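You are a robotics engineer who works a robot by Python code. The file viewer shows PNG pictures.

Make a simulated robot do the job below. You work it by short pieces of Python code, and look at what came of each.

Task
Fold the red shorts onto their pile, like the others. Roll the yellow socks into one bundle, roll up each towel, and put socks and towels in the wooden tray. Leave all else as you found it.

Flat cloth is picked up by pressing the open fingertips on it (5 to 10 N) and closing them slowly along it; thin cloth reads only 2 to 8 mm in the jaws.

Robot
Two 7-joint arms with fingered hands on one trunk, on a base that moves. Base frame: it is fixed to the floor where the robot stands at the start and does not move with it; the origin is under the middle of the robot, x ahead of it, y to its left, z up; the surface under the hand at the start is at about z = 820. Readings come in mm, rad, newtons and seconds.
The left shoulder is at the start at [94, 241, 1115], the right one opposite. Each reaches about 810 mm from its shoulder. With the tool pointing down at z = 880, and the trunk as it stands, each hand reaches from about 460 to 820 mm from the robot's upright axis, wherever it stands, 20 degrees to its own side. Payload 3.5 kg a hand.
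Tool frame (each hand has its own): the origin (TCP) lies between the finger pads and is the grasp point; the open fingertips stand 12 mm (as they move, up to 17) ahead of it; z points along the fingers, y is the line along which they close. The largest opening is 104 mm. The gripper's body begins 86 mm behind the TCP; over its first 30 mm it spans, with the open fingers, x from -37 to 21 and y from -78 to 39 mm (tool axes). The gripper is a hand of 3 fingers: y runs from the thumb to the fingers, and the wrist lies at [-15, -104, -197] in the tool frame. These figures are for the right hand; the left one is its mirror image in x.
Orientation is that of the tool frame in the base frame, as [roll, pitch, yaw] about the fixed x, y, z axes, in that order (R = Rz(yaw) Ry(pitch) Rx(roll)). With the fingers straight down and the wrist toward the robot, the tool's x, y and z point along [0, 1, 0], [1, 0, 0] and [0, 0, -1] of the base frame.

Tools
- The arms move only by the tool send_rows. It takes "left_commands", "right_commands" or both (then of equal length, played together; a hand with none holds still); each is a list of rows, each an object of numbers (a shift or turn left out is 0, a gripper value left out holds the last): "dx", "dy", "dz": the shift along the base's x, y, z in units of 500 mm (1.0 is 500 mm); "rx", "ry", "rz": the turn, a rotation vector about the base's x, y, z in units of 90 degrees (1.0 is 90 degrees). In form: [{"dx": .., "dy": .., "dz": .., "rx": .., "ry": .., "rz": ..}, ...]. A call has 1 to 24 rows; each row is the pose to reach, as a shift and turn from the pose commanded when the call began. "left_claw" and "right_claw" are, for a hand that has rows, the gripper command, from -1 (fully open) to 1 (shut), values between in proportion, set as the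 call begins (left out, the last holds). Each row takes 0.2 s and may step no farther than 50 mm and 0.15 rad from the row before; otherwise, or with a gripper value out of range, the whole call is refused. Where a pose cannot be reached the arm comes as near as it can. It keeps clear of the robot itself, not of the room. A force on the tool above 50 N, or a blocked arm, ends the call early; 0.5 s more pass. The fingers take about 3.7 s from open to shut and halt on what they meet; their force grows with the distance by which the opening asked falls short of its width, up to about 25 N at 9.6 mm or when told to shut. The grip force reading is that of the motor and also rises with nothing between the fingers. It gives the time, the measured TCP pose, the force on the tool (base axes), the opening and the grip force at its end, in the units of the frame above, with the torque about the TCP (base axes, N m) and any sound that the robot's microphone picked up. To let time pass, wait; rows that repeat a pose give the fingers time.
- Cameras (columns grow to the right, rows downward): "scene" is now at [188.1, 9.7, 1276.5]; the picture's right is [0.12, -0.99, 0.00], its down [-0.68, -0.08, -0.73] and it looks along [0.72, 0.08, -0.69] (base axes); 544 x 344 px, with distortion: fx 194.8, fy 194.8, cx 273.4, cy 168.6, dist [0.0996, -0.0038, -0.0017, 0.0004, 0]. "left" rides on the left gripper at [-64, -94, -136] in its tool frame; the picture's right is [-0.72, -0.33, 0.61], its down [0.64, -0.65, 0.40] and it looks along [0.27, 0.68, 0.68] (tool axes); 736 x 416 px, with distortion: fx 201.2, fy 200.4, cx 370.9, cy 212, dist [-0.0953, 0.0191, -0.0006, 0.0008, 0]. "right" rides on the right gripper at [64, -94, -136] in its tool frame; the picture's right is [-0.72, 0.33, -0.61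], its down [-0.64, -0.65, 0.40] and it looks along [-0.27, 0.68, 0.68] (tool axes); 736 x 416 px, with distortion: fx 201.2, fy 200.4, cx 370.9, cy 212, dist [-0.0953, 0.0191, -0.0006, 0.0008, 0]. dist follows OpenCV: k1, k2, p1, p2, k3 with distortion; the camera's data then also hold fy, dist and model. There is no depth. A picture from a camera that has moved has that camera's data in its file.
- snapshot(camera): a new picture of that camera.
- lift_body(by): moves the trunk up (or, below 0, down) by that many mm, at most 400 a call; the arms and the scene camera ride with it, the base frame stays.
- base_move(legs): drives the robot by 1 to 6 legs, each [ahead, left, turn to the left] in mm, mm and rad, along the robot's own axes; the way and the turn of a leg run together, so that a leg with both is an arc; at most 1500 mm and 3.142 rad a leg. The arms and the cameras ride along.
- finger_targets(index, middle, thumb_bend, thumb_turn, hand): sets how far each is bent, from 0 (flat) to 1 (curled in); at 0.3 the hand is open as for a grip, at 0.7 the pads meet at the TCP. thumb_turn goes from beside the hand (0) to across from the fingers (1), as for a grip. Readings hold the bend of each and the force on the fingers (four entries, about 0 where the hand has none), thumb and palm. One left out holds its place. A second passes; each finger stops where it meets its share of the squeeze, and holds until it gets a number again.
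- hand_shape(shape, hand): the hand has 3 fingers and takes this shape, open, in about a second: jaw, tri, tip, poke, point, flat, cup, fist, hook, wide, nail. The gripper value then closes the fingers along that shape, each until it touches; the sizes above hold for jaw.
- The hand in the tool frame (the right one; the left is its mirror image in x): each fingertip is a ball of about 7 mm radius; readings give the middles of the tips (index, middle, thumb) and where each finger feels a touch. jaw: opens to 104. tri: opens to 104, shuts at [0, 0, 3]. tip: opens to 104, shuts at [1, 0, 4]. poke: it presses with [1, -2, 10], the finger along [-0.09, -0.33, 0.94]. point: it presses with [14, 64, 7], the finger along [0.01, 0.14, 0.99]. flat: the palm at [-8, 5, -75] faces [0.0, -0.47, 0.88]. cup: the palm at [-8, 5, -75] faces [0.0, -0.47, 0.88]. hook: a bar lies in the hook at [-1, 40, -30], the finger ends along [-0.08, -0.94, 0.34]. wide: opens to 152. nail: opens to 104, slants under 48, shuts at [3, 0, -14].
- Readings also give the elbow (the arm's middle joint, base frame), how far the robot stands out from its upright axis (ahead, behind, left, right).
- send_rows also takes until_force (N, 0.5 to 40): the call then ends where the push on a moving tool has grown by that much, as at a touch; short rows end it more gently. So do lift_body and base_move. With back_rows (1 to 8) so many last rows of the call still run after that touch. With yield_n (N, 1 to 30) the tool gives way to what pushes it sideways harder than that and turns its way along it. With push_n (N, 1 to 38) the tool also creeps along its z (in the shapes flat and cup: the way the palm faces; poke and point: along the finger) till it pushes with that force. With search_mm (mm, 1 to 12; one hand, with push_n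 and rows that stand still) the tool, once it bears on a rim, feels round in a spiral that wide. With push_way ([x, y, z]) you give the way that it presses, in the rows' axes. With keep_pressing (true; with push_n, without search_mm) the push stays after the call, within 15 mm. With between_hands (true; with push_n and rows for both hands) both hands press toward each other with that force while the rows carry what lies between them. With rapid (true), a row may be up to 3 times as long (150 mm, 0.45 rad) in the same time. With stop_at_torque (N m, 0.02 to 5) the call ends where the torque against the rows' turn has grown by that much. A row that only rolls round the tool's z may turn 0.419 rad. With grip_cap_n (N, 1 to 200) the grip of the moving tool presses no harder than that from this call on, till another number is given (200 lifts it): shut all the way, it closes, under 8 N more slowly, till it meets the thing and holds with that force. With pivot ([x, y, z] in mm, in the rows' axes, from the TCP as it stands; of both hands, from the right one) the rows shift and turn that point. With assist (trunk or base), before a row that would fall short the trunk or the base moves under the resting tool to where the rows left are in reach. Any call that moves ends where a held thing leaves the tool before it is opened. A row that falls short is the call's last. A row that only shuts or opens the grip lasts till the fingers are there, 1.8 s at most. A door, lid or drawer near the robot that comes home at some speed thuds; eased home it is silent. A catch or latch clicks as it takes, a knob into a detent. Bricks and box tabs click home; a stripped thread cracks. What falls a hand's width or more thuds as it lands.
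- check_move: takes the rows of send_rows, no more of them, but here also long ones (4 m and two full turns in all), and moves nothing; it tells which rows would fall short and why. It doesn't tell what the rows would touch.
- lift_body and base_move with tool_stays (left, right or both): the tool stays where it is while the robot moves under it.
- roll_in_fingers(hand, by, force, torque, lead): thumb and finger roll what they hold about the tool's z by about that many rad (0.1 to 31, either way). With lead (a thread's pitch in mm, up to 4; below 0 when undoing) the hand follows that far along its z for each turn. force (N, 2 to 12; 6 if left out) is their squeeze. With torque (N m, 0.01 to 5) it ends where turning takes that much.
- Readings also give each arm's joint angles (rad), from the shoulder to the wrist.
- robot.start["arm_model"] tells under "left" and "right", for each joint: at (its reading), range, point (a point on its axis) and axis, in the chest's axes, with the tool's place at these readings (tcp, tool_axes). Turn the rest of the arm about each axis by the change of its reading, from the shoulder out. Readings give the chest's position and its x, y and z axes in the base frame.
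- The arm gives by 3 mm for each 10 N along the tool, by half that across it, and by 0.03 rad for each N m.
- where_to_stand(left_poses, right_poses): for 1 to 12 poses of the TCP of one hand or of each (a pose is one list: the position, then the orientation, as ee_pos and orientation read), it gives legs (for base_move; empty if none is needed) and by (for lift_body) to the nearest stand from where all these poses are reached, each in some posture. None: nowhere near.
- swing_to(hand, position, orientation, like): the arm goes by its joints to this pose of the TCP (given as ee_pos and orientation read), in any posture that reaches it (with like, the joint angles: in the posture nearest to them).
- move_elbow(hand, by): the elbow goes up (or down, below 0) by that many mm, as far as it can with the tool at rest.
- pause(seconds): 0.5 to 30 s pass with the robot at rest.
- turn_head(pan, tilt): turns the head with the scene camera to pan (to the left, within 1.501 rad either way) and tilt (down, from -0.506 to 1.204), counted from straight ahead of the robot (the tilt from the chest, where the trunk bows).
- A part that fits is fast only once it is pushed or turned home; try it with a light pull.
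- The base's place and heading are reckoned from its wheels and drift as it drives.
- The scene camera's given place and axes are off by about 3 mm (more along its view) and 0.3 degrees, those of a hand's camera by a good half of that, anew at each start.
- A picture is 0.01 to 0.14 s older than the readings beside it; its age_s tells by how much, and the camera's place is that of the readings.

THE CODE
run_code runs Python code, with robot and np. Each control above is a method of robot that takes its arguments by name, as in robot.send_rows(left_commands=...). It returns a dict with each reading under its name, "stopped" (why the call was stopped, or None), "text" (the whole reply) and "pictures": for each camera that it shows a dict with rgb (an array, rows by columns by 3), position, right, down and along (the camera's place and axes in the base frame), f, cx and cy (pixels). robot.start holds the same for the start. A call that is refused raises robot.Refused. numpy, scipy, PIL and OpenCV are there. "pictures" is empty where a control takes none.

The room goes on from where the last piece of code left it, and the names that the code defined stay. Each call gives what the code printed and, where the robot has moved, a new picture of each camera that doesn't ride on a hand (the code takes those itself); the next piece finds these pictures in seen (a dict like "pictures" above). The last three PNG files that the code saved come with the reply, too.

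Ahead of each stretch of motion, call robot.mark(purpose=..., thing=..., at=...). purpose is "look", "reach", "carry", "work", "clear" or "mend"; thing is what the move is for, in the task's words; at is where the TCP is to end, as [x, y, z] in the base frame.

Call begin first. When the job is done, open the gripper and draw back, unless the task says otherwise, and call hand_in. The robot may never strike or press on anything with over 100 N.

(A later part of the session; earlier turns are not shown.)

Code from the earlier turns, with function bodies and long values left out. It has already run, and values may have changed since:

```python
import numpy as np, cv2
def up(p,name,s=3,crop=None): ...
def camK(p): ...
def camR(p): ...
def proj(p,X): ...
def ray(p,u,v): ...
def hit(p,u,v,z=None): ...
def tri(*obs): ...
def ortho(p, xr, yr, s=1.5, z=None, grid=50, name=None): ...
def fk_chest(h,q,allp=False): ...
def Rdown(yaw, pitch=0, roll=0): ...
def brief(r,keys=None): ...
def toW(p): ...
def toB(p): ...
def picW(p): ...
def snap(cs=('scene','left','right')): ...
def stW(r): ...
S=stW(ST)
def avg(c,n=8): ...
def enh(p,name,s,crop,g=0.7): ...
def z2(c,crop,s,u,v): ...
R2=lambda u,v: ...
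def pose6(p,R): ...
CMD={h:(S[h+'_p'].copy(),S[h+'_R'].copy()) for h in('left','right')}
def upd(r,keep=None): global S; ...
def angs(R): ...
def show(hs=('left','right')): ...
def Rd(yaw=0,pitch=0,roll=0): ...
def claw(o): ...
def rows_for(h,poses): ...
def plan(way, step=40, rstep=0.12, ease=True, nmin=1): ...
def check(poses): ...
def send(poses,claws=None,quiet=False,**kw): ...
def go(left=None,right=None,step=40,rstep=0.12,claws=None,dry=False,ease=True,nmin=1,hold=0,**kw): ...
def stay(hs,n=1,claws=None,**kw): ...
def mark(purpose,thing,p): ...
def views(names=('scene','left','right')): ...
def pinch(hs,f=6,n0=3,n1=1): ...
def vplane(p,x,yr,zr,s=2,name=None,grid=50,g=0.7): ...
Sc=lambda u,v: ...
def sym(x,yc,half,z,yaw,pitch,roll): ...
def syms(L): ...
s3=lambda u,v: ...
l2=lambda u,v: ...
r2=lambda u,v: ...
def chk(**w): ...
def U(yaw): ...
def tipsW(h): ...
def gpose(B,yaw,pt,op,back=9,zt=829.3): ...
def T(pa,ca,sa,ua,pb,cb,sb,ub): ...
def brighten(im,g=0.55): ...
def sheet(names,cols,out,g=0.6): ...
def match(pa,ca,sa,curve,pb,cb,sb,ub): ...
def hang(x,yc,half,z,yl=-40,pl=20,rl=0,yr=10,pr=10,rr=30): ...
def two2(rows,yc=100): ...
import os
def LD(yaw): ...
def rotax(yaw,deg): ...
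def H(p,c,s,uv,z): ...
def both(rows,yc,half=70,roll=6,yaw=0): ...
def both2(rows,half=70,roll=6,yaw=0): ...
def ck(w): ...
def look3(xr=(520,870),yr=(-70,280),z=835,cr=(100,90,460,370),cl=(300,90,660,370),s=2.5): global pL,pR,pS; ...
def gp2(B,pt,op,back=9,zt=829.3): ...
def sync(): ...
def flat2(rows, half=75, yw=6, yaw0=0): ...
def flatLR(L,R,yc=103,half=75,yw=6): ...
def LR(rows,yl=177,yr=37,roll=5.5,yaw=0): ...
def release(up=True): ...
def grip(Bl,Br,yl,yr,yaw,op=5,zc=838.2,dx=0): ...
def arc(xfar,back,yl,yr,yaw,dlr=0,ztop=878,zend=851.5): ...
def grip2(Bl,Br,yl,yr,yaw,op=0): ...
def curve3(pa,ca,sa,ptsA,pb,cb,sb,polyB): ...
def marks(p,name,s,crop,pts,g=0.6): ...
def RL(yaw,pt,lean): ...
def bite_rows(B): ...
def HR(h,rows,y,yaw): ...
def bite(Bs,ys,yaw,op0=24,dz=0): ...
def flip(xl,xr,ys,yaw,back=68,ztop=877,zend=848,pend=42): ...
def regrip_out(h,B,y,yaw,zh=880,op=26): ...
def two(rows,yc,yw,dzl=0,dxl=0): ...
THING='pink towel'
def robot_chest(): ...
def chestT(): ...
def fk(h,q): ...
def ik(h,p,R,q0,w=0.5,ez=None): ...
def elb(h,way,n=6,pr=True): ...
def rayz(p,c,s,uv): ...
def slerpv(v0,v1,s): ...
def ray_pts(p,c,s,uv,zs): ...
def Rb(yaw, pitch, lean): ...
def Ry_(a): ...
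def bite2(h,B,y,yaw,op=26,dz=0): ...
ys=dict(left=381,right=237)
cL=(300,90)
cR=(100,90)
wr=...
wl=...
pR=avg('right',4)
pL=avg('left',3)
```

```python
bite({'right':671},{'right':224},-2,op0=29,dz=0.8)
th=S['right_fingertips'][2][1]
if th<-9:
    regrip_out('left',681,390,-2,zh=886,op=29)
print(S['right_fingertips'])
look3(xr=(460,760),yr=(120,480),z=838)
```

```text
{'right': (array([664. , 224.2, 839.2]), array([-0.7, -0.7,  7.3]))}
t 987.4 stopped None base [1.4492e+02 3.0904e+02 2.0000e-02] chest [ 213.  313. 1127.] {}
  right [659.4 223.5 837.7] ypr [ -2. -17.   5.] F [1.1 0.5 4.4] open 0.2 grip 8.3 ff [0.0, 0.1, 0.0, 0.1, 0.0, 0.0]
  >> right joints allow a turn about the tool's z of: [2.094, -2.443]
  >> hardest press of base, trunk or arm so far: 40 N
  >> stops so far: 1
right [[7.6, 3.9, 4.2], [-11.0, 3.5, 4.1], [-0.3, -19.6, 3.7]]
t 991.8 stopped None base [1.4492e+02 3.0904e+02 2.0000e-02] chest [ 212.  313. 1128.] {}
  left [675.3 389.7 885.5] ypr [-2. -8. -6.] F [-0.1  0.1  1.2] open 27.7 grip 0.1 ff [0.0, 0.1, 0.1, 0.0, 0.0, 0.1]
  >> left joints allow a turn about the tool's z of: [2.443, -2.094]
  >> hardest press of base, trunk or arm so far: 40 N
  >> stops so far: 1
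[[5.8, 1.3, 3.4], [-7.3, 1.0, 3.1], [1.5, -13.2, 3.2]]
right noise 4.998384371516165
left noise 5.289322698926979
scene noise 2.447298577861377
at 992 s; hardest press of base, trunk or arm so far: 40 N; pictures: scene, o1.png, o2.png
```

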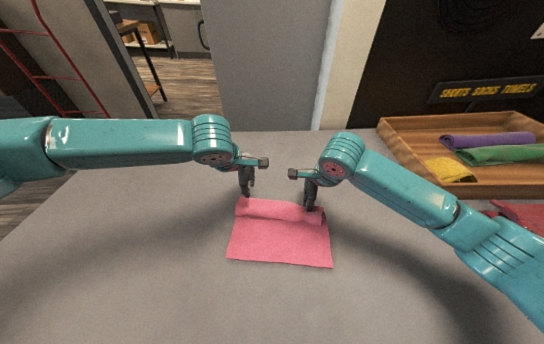

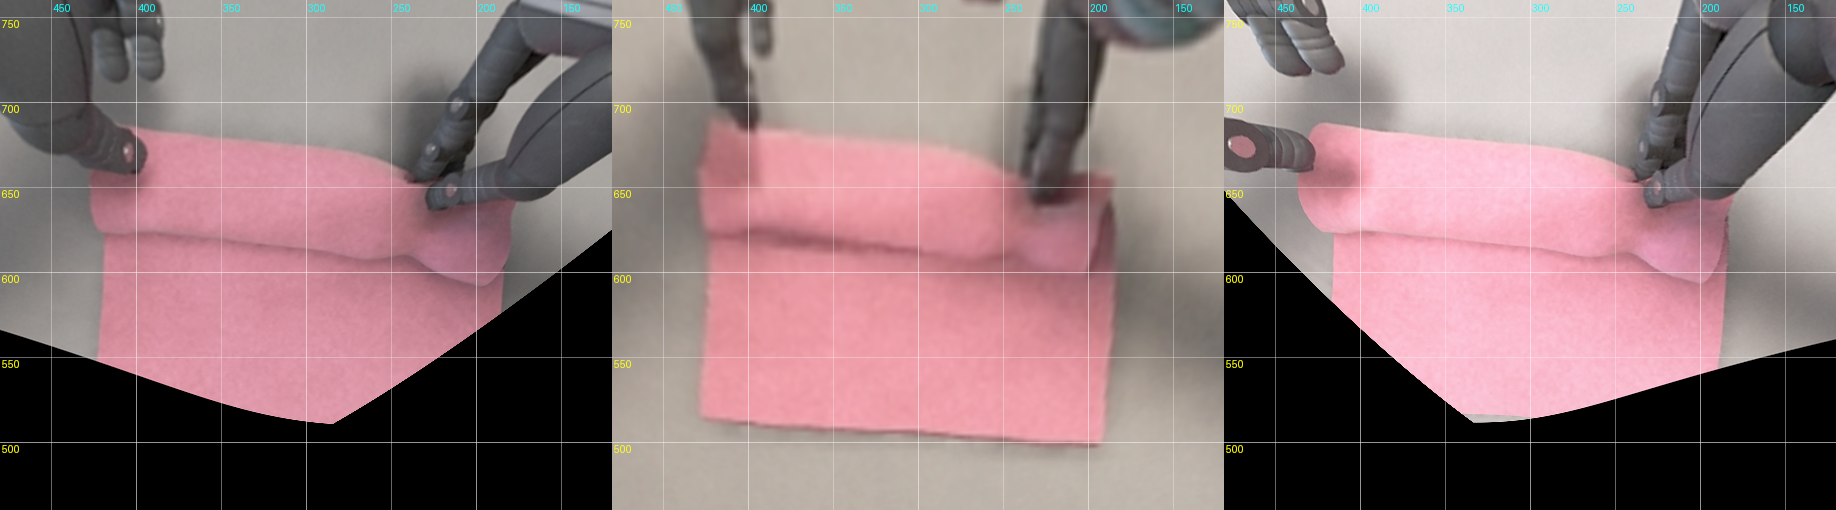

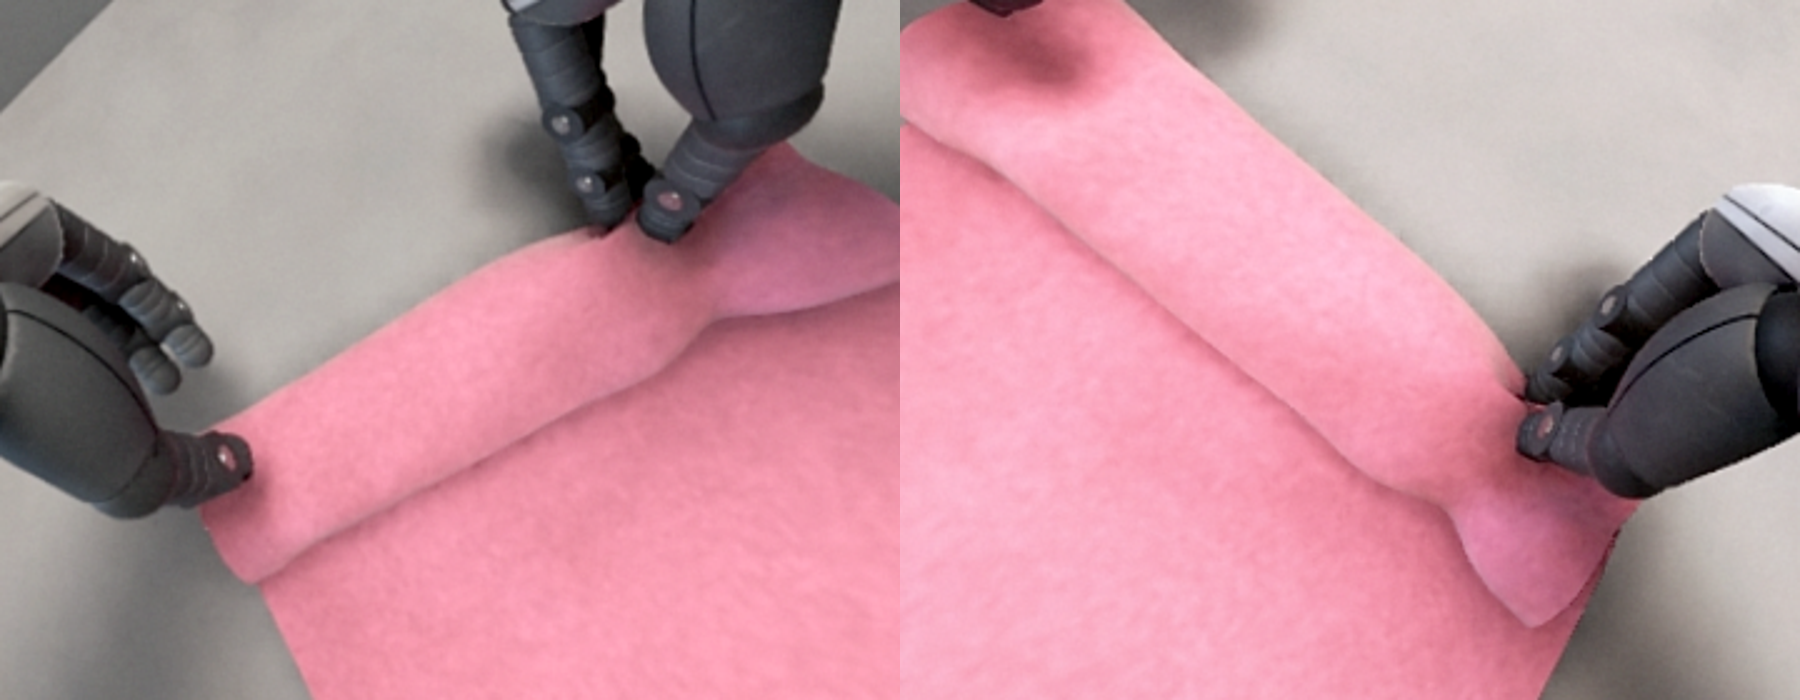

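```python
bite({'left':683},{'left':390},-3,op0=29,dz=1.0)
if S['left_fingertips'][2][1]<-9:
    sync()
    xl,xr=CMD['left'][0][0],CMD['right'][0][0]
    wl=[(np.array([x,390,z],float),Rd(yw,p,-5.5)) for x,z,p,yw in [(xl+3,856,-10,-3),(xl+20,884,10,-4),(xl+44,896,30,-6),(xl+40,896,46,-8)]]
    wr=[(np.array([x,223,z],float),Rd(yw,p,5.5)) for x,z,p,yw in [(xr+3,856,-10,-2),(xr+24,884,10,2),(xr+52,896,30,6),(xr+49,896,46,10)]]
    t=ck(dict(left=wl,right=wr)); print(t); elb('right',wr)
    if 'short' not in t:
        mark('work',THING,wl[-1][0])
        go(left=wl,right=wr,step=15,claws={'left':0})
        for h in ys: print(S[h+'_fingertips'])
look3(xr=(500,800),yr=(120,480),z=838)
```

```text
{'left': (array([675.8, 389.8, 839.4]), array([0.3, 0.1, 6. ]))}
t 994.8 stopped None base [1.4492e+02 3.0904e+02 2.0000e-02] chest [ 212.  313. 1128.] {}
  left [670.4 389.7 838. ] ypr [ -3. -17.  -6.] F [ 0.8 -0.5  3.6] open 6.8 grip 4.5 ff [0.1, 0.2, 0.1, 0.0, 0.0, 0.0]
  >> left joints allow a turn about the tool's z of: [1.92, -1.745]
  >> hardest press of base, trunk or arm so far: 40 N
  >> stops so far: 1
left [[-6.9, 5.0, 4.8], [11.2, 10.2, 5.7], [-0.2, -18.4, 3.3]]
every row is in reach
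   right (0.0, [474.0, -46.0, 975.0], [591.0, 192.0, 1066.0], [1.15, 0.5, -1.01, 1.93, 0.7, -1.69, 1.18])
   right (0.0, [460.0, -68.0, 974.0], [547.0, 184.0, 1058.0], [1.12, 0.58, -1.07, 2.11, 0.4, -1.55, 1.2])
   right (0.0, [435.0, -89.0, 960.0], [527.0, 170.0, 1013.0], [1.03, 0.67, -1.13, 2.16, -0.01, -1.28, 1.25])
   right (0.0, [399.0, -106.0, 939.0], [504.0, 153.0, 956.0], [0.86, 0.73, -1.17, 2.16, -0.46, -1.04, 1.42])
t 997.7 stopped None base [1.4492e+02 3.0904e+02 2.0000e-02] chest [ 213.  313. 1127.] {}
  left [710.6 390.3 895.1] ypr [-8. 46. -5.] F [-0.3 -2.  -2.2] open 0.0 grip 25.5 ff [0.0, 0.0, 0.0, 0.0, 0.1, 0.0]
  right [707.6 222.8 894.7] ypr [10. 46.  6.] F [2.  0.1 0.9] open 0.0 grip 25.1 ff [0.0, 0.0, 0.0, 0.0, 0.1, 0.0]
  >> left joints allow a turn about the tool's z of: [5.76, -1.92]
  >> right joints allow a turn about the tool's z of: [1.92, -5.585]
  >> hardest press of base, trunk or arm so far: 40 N
  >> stops so far: 1
[[-6.4, 2.1, 4.1], [8.9, 0.8, 2.6], [-0.8, -11.4, 3.3]]
[[6.6, 3.5, 4.0], [-11.6, 0.7, 3.6], [1.5, -11.6, 4.3]]
right noise 2.3299137315356746
left noise 5.106755591555184
scene noise 2.4506633321933426
at 998 s; hardest press of base, trunk or arm so far: 40 N; pictures: scene, o1.png, o2.png
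```

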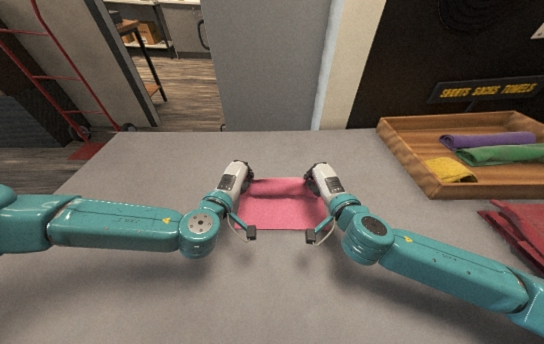

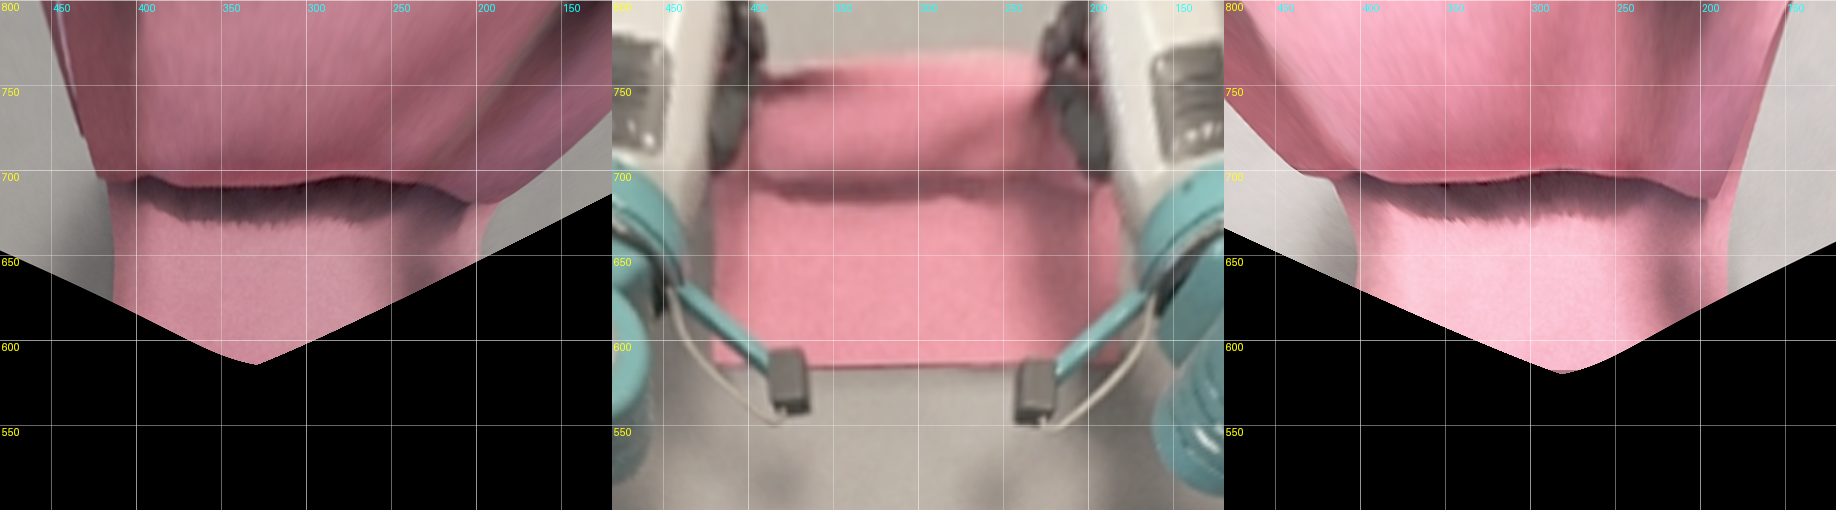

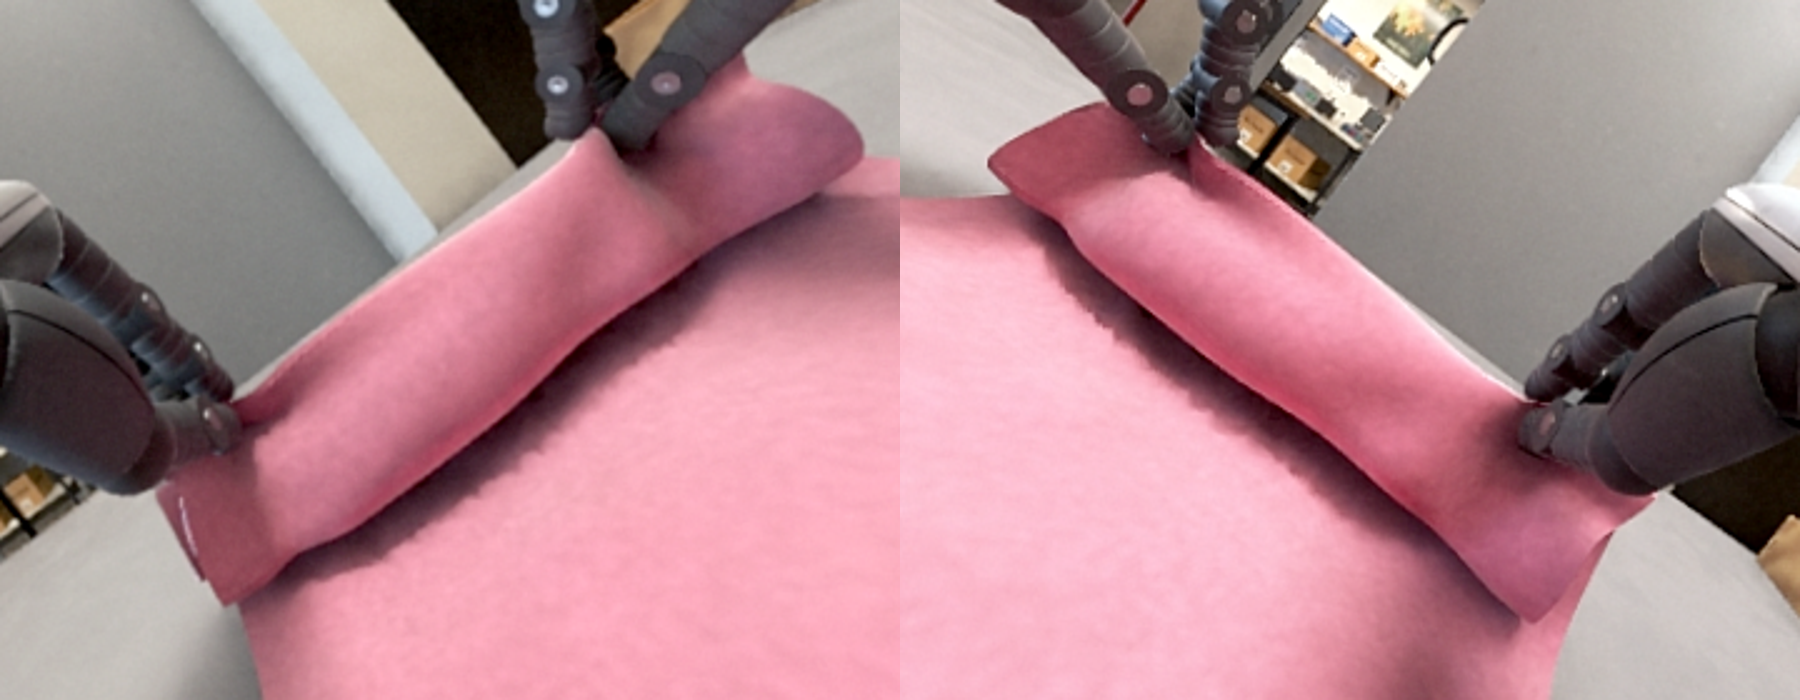

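```python
sync()
wl=[(np.array([x,389,z],float),Rd(yw,p,-5.5)) for x,z,p,yw in [(692,890,48,-10),(670,880,46,-11),(653,867,43,-10),(644,856,41,-8)]]
wr=[(np.array([x,223,z],float),Rd(yw,p,5.5)) for x,z,p,yw in [(688,890,48,13),(666,880,46,14),(649,867,43,13),(640,857,41,10)]]
t=ck(dict(left=wl,right=wr)); print(t); elb('right',wr)
if 'short' not in t:
    mark('work',THING,wl[-1][0])
    go(left=wl,right=wr,step=12)
    for h in ys: print(S[h+'_fingertips'])
    look3(xr=(500,800),yr=(120,480),z=840)
```

```text
every row is in reach
   right (0.0, [384.0, -119.0, 940.0], [486.0, 142.0, 943.0], [0.82, 0.79, -1.19, 2.2, -0.56, -0.98, 1.48])
   right (0.0, [375.0, -125.0, 940.0], [468.0, 139.0, 940.0], [0.79, 0.81, -1.21, 2.25, -0.56, -1.0, 1.47])
   right (0.0, [370.0, -125.0, 935.0], [453.0, 143.0, 938.0], [0.76, 0.81, -1.23, 2.29, -0.54, -1.07, 1.45])
   right (0.0, [369.0, -116.0, 926.0], [442.0, 154.0, 936.0], [0.74, 0.77, -1.24, 2.3, -0.54, -1.16, 1.43])
t 999.8 stopped None base [1.4492e+02 3.0904e+02 2.0000e-02] chest [ 213.  313. 1127.] {}
  left [643.5 388.8 855.5] ypr [-8. 41. -6.] F [-0.  -1.7 -0.4] open 0.0 grip 25.2 ff [0.1, 0.0, 0.0, 0.1, 0.1, 0.0]
  right [639.6 223.4 856.6] ypr [11. 41.  5.] F [ 2.1 -0.6  2. ] open 0.0 grip 25.3 ff [0.0, 0.0, 0.0, 0.0, 0.0, 0.0]
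  >> left joints allow a turn about the tool's z of: [5.76, -1.745]
  >> right joints allow a turn about the tool's z of: [1.745, -1.92]
  >> hardest press of base, trunk or arm so far: 40 N
  >> stops so far: 1
[[-6.4, 1.9, 4.9], [8.9, 0.8, 2.6], [-0.8, -11.4, 3.3]]
[[6.6, 3.5, 4.0], [-11.6, 0.7, 3.6], [1.5, -11.6, 4.3]]
right noise 10.853407843854516
left noise 10.710702341137123
scene noise 2.451765917122663
at 1000 s; hardest press of base, trunk or arm so far: 40 N; pictures: scene, o1.png, o2.png
```

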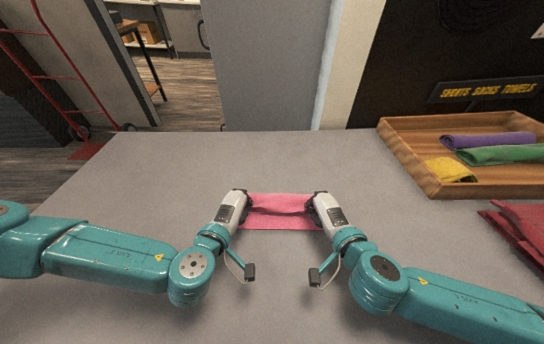

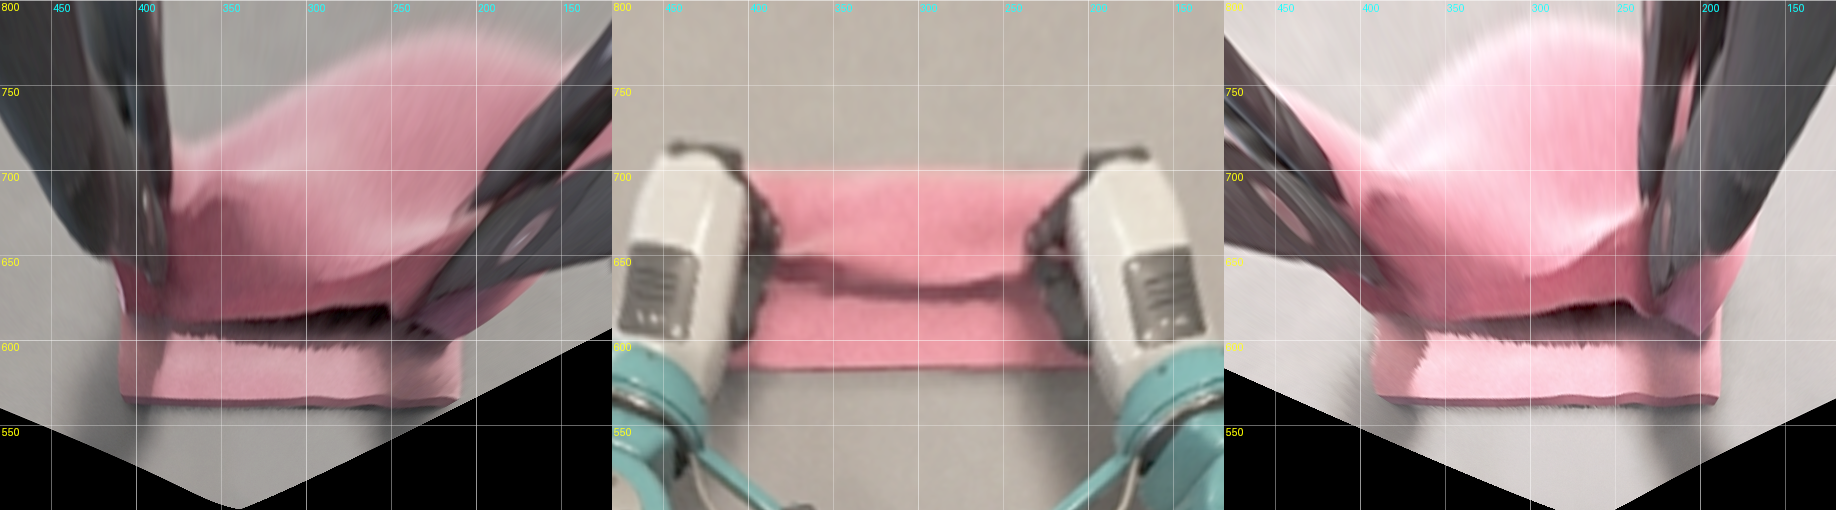

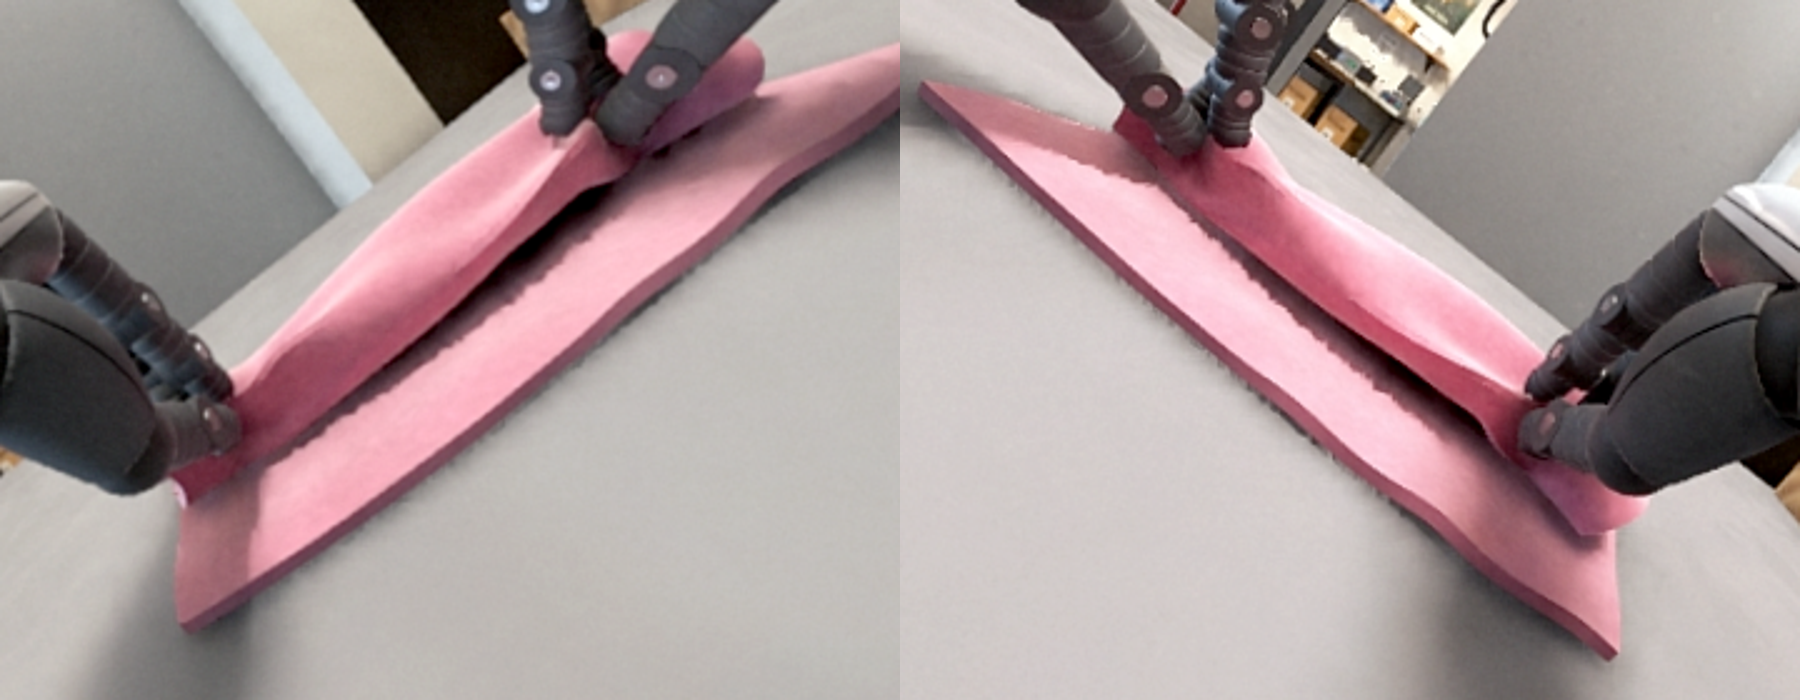

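```python
regrip_out('right',698,222,0,zh=892,op=32)
look3(xr=(520,780),yr=(120,480),z=840)
```

```text
t 1004.0 stopped None base [1.4482e+02 3.0903e+02 2.0000e-02] chest [ 212.  313. 1127.] {}
  right [691.8 221.2 892.2] ypr [ 0. -8.  5.] F [-0.7  0.7  0.4] open 31.0 grip 0.2 ff [0.0, 0.0, 0.0, 0.1, 0.1, 0.0]
  >> right joints allow a turn about the tool's z of: [2.094, -2.443]
  >> hardest press of base, trunk or arm so far: 40 N
  >> stops so far: 1
right noise 6.1036027208751396
left noise 5.969470718366778
scene noise 2.4338466854765164
at 1004 s; hardest press of base, trunk or arm so far: 40 N; pictures: scene, o1.png, o2.png
```

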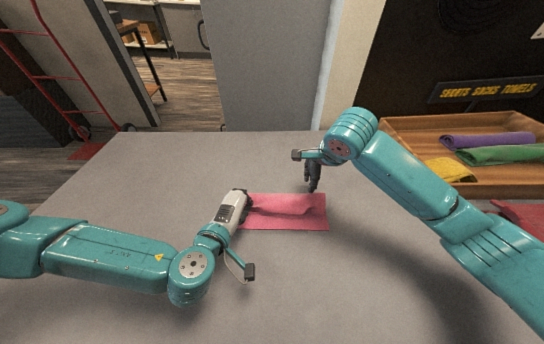

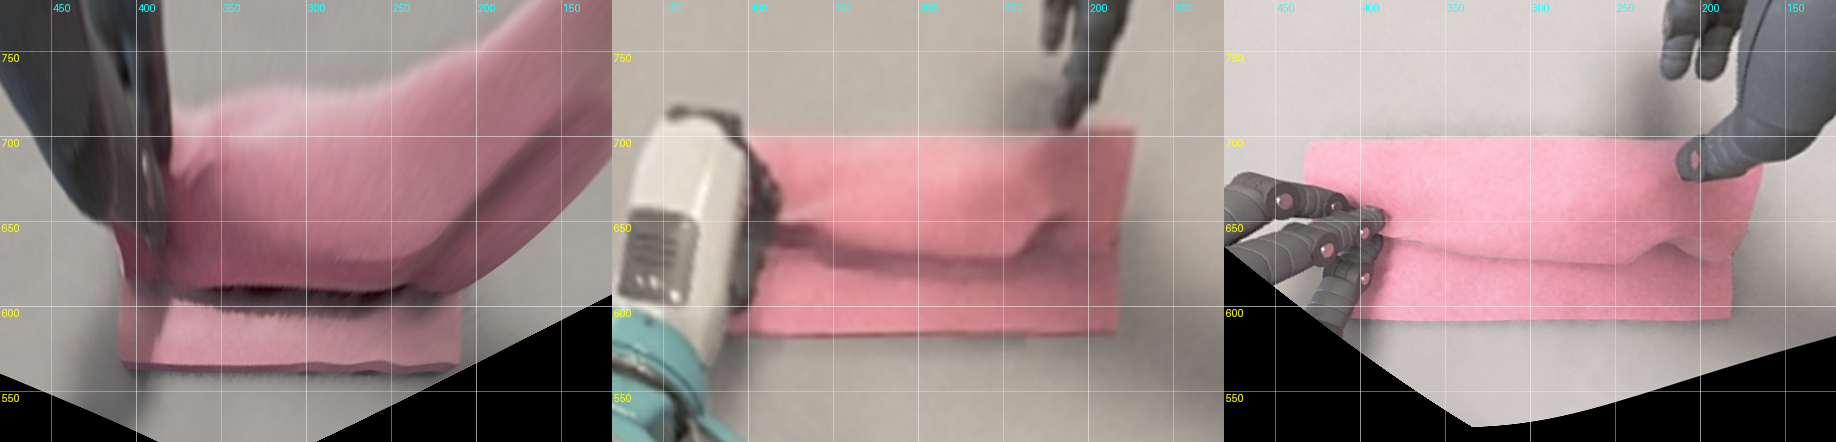

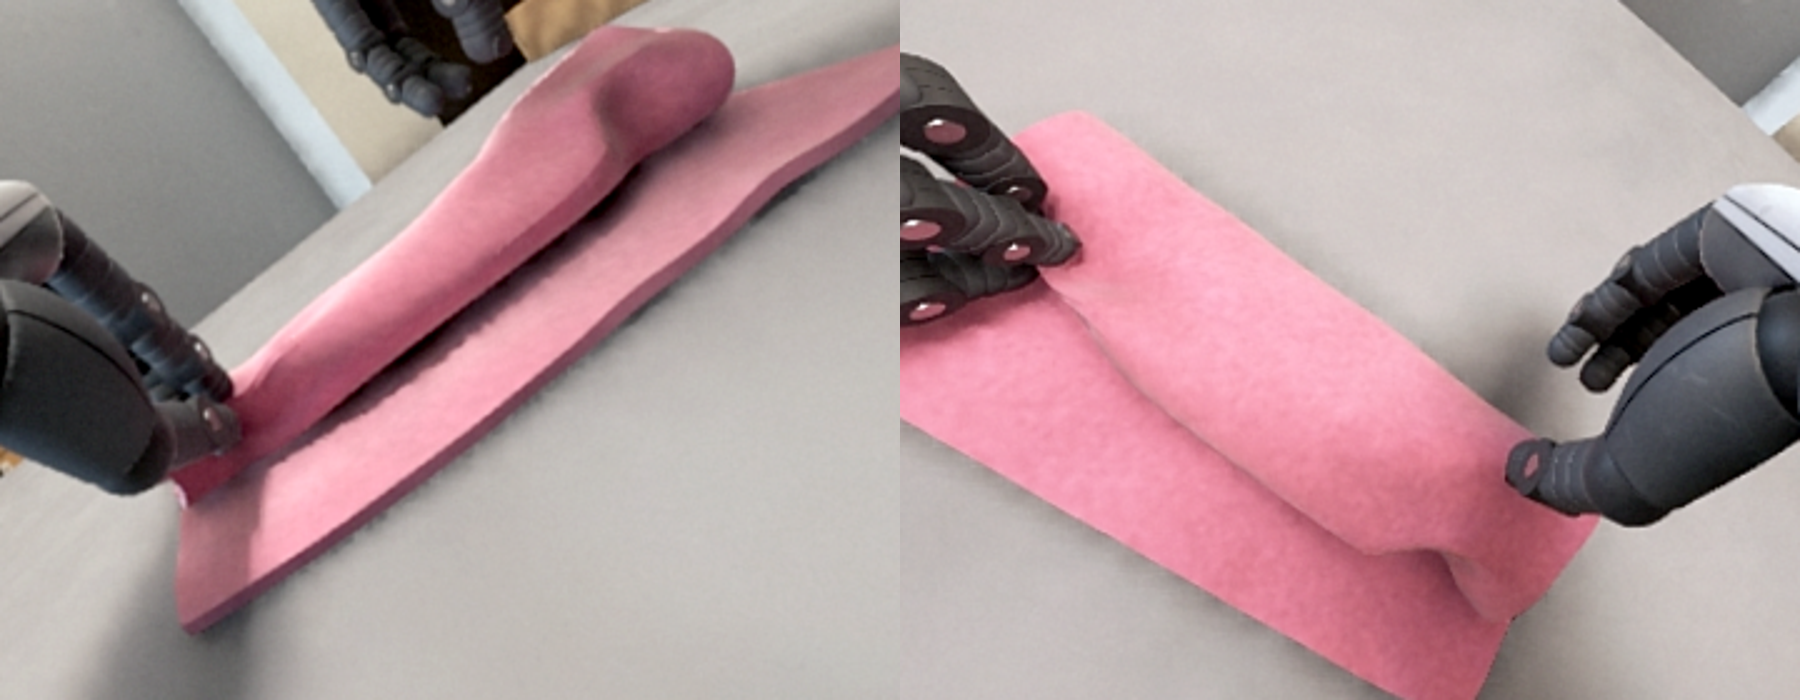

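```python
bite({'right':697},{'right':216},0,op0=32,dz=1.2)
th=S['right_fingertips'][2][1]
if th<-9:
    regrip_out('left',697,388,0,zh=890,op=32)
print(S['right_fingertips'])
look3(xr=(520,780),yr=(120,480),z=840)
```

```text
{'right': (array([690.9, 217. , 840.2]), array([-0.7, -0.3,  8.1]))}
t 1007.2 stopped None base [1.4492e+02 3.0904e+02 2.0000e-02] chest [ 212.  313. 1127.] {}
  right [685.5 216.8 839.4] ypr [  0. -17.   6.] F [1.1 0.2 5.1] open 6.2 grip 0.0 ff [0.0, 0.0, 0.0, 0.0, 0.1, 0.0]
  >> right joints allow a turn about the tool's z of: [1.745, -2.094]
  >> hardest press of base, trunk or arm so far: 40 N
  >> stops so far: 1
right [[5.7, 5.3, 5.1], [-10.4, 10.2, 4.6], [0.2, -21.1, 4.0]]
t 1011.3 stopped None base [1.4492e+02 3.0904e+02 2.0000e-02] chest [ 212.  313. 1127.] {}
  left [691.3 388.3 890.1] ypr [-0. -8. -6.] F [ 0.1 -0.8  0.8] open 30.6 grip 0.1 ff [0.0, 0.0, 0.0, 0.1, 0.0, 0.0]
  >> left joints allow a turn about the tool's z of: [2.269, -1.92]
  >> hardest press of base, trunk or arm so far: 40 N
  >> stops so far: 1
[[5.7, 0.8, 3.1], [-13.0, 1.8, 4.0], [0.9, -19.0, 2.7]]
right noise 15.716290630225753
left noise 1.7913019526895206
scene noise 2.4330754103967167
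at 1011 s; hardest press of base, trunk or arm so far: 40 N; pictures: scene, o1.png, o2.png
```

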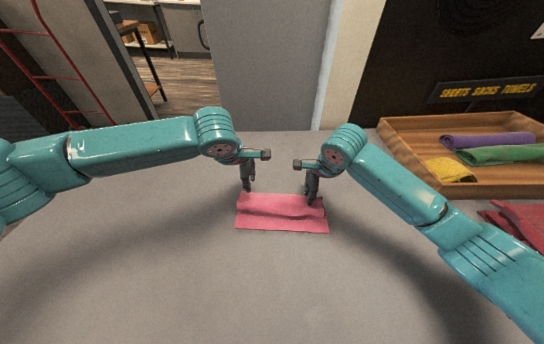

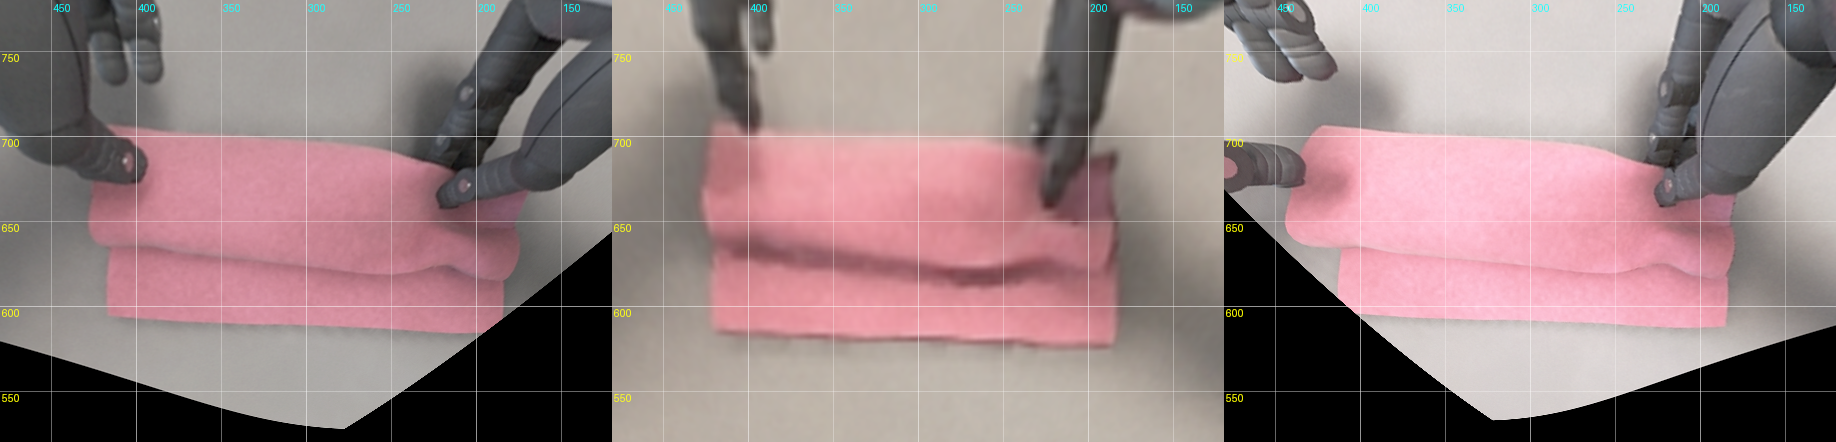

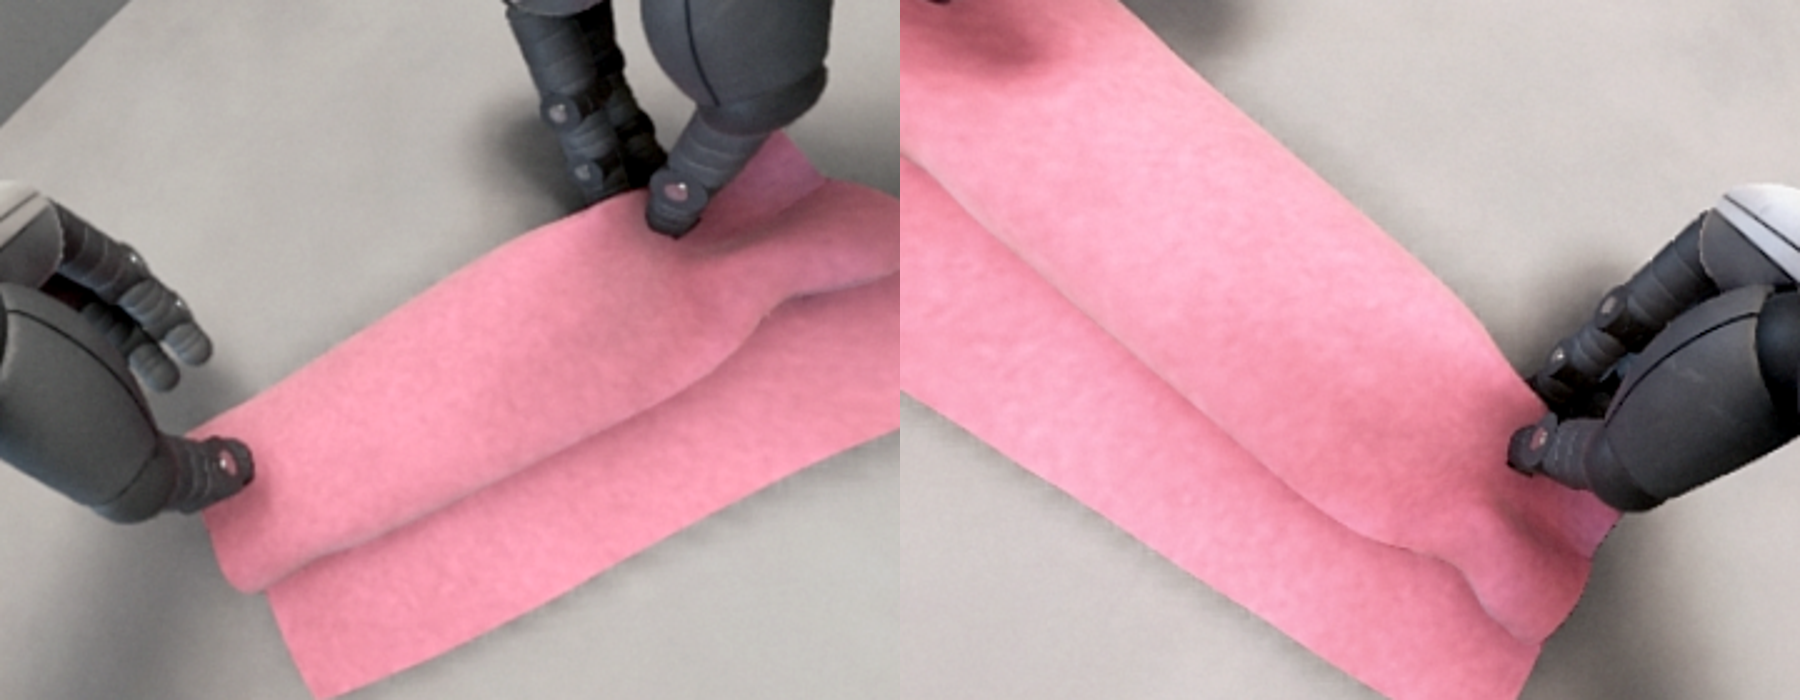

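```python
bite({'left':702},{'left':386},-2,op0=32,dz=1.4)
if S['left_fingertips'][2][1]<-9:
    sync()
    xl,xr=CMD['left'][0][0],CMD['right'][0][0]
    wl=[(np.array([x,386,z],float),Rd(yw,p,-5.5)) for x,z,p,yw in [(xl+2,857,-10,-2),(xl+14,886,10,-4),(xl+32,900,30,-6),(xl+26,899,46,-8)]]
    wr=[(np.array([x,216,z],float),Rd(yw,p,5.5)) for x,z,p,yw in [(xr+2,857,-10,0),(xr+16,886,10,3),(xr+37,900,30,7),(xr+31,899,46,10)]]
    t=ck(dict(left=wl,right=wr)); print(t); elb('right',wr)
    if 'short' not in t:
        mark('work',THING,wl[-1][0])
        go(left=wl,right=wr,step=15,claws={'left':0})
        for h in ys: print(S[h+'_fingertips'])
look3(xr=(540,800),yr=(120,480),z=838)
```

```text
{'left': (array([694.2, 384.9, 841.1]), array([-0.3, -0.8,  9.4]))}
t 1014.5 stopped None base [1.4492e+02 3.0904e+02 2.0000e-02] chest [ 212.  313. 1128.] {}
  left [689.9 385.6 838.5] ypr [ -2. -17.  -5.] F [ 2.3 -1.5  5.6] open 6.8 grip 12.8 ff [0.0, 0.0, 0.1, 0.0, 0.0, 0.1]
  >> left joints allow a turn about the tool's z of: [1.745, -1.571]
  >> hardest press of base, trunk or arm so far: 40 N
  >> stops so far: 1
left [[-6.7, 2.3, 3.9], [10.7, 3.2, 5.4], [-0.6, -26.8, 2.4]]
every row is in reach
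   right (0.0, [470.0, -29.0, 958.0], [618.0, 182.0, 1067.0], [1.08, 0.43, -0.86, 1.83, 0.64, -1.7, 0.98])
   right (0.0, [451.0, -56.0, 951.0], [566.0, 175.0, 1060.0], [1.02, 0.53, -0.9, 2.05, 0.37, -1.54, 1.02])
   right (0.0, [419.0, -80.0, 935.0], [540.0, 159.0, 1017.0], [0.9, 0.62, -0.94, 2.13, 0.02, -1.22, 1.08])
   right (0.0, [376.0, -94.0, 912.0], [512.0, 146.0, 959.0], [0.7, 0.67, -0.94, 2.14, -0.41, -0.94, 1.24])
t 1017.4 stopped None base [1.4492e+02 3.0904e+02 2.0000e-02] chest [ 213.  313. 1127.] {}
  left [715.5 386.3 896.9] ypr [-8. 46. -5.] F [ 0.2 -1.8 -2.6] open 0.0 grip 24.8 ff [0.0, 0.0, 0.1, 0.1, 0.1, 0.1]
  right [715.7 215.3 896.7] ypr [10. 46.  5.] F [2.4 0.2 1.2] open 0.0 grip 25.0 ff [0.1, 0.0, 0.0, 0.1, 0.0, 0.0]
  >> left joints allow a turn about the tool's z of: [5.76, -1.92]
  >> right joints allow a turn about the tool's z of: [1.745, -5.585]
  >> hardest press of base, trunk or arm so far: 40 N
  >> stops so far: 1
[[-5.8, -0.4, 2.7], [10.5, -2.2, 3.3], [-0.7, -15.1, 2.2]]
[[6.7, 3.9, 5.6], [-11.0, 3.1, 5.0], [1.8, -13.3, 3.2]]
right noise 9.906183589395207
left noise 5.093615001393534
scene noise 2.434405993502052
at 1017 s; hardest press of base, trunk or arm so far: 40 N; pictures: scene, o1.png, o2.png
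```

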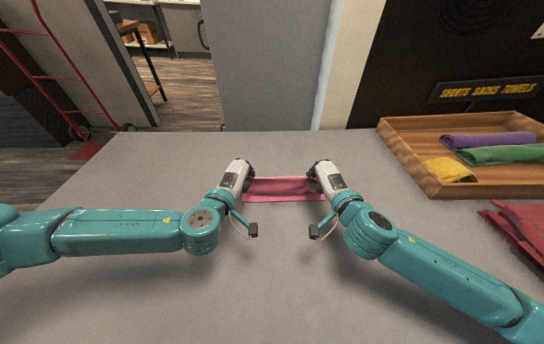

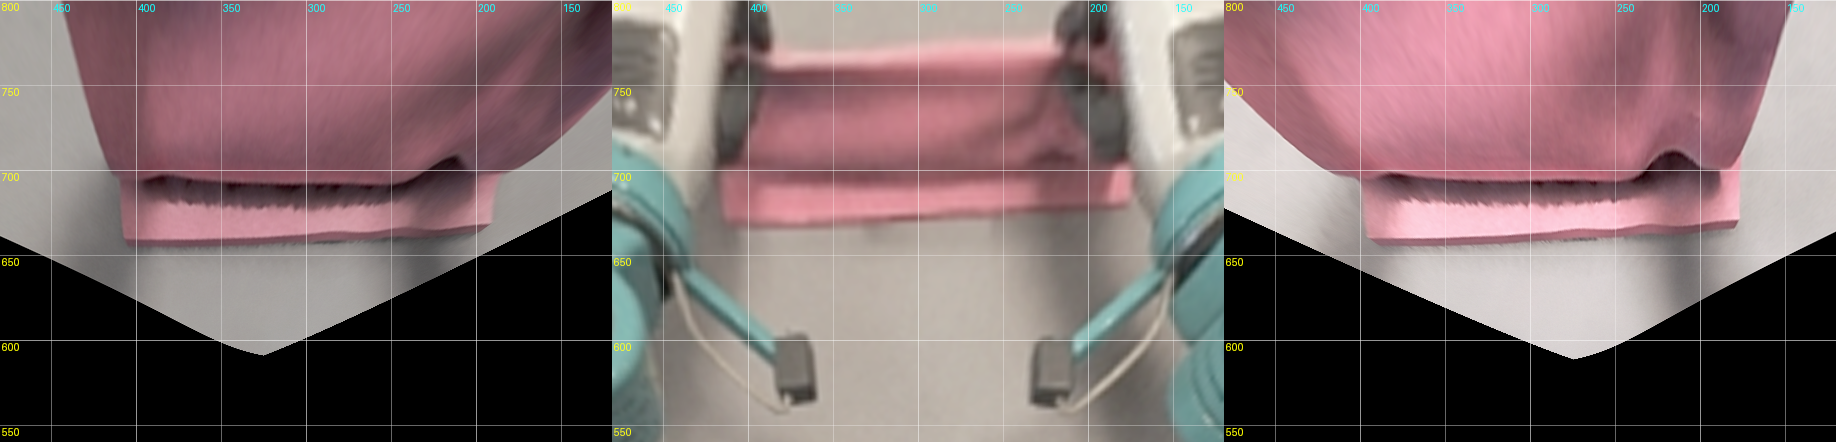

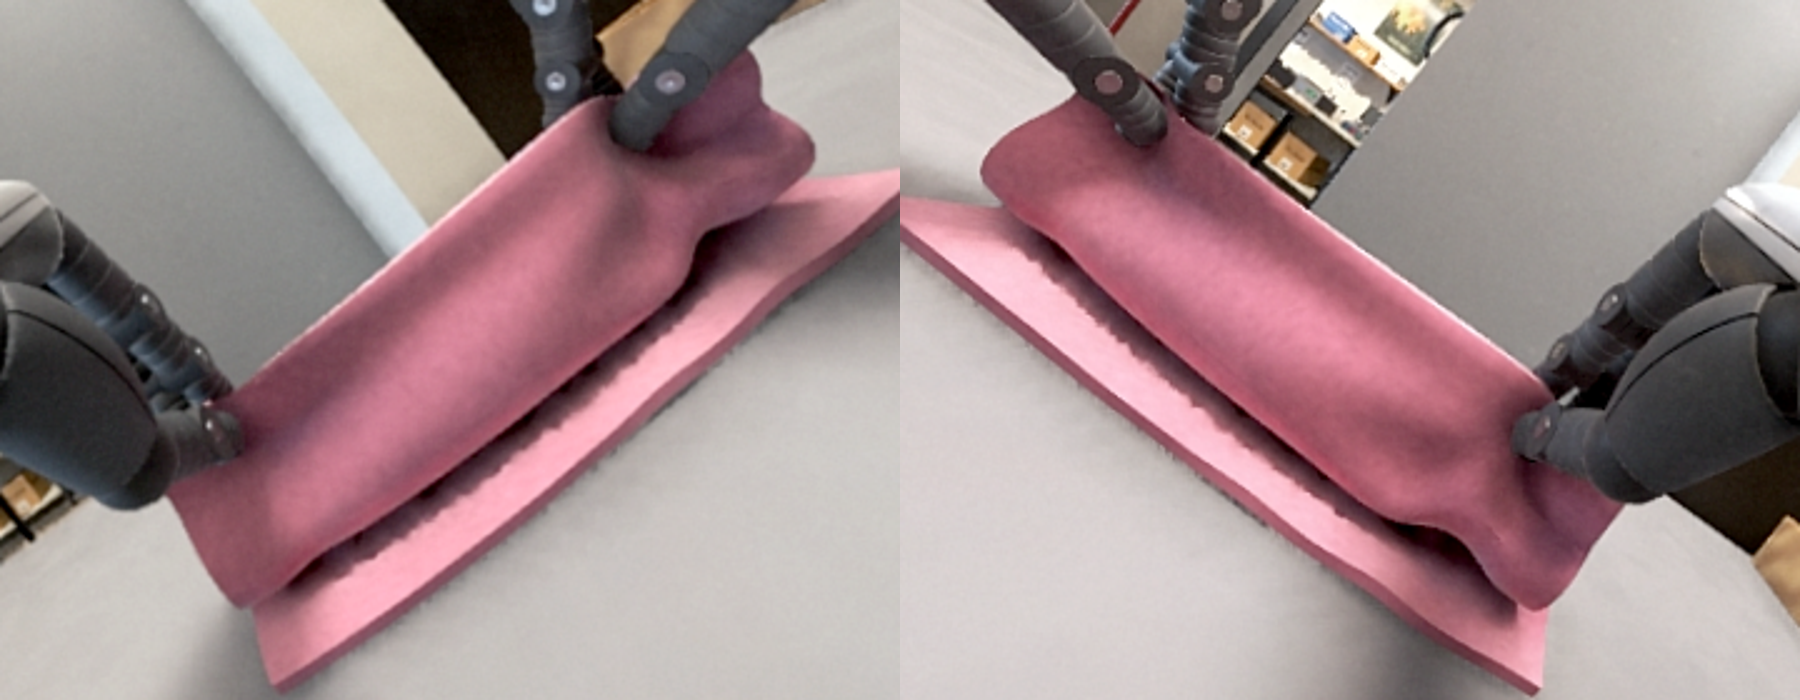

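```python
pS=avg('scene',5)
enh(pS,'a.png',6,(360,100,544,260)); enh(pS,'b.png',2.5,(0,0,544,344))
ortho(pS,(300,1120),(-700,1000),0.9,z=822,grid=100,name='c.png')
sync()
wl=[(np.array([x,386,z],float),Rd(yw,p,-5.5)) for x,z,p,yw in [(730,940,42,-7),(755,1000,36,-6),(775,1045,30,-5)]]
wr=[(np.array([x,216,z],float),Rd(yw,p,5.5)) for x,z,p,yw in [(730,940,42,9),(755,1000,36,8),(775,1045,30,7)]]
print(ck(dict(left=wl,right=wr))); elb('right',wr); elb('left',wl); print(S['base'])
```

```text
scene noise 2.447457107843137
every row is in reach
   right (0.0, [410.0, -90.0, 935.0], [530.0, 150.0, 1015.0], [0.87, 0.66, -0.93, 2.17, -0.16, -1.09, 1.13])
   right (0.0, [457.0, -75.0, 976.0], [563.0, 155.0, 1096.0], [1.1, 0.6, -0.87, 2.11, 0.17, -1.26, 1.0])
   right (0.0, [489.0, -55.0, 1014.0], [593.0, 159.0, 1162.0], [1.29, 0.52, -0.83, 1.97, 0.39, -1.39, 0.91])
   left (0.0, [471.0, 717.0, 1048.0], [528.0, 445.0, 1015.0], [1.48, 0.65, -1.64, 2.11, -0.15, -1.25, 1.67])
   left (0.0, [485.0, 710.0, 1095.0], [561.0, 441.0, 1096.0], [1.66, 0.62, -1.54, 2.04, 0.22, -1.24, 1.53])
   left (0.0, [494.0, 697.0, 1132.0], [591.0, 436.0, 1162.0], [1.79, 0.57, -1.47, 1.9, 0.52, -1.23, 1.39])
[1.44921971e+02 3.09043884e+02 1.60000000e-02]
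at 1017 s; hardest press of base, trunk or arm so far: 40 N; pictures: scene, a.png, b.png, c.png
```

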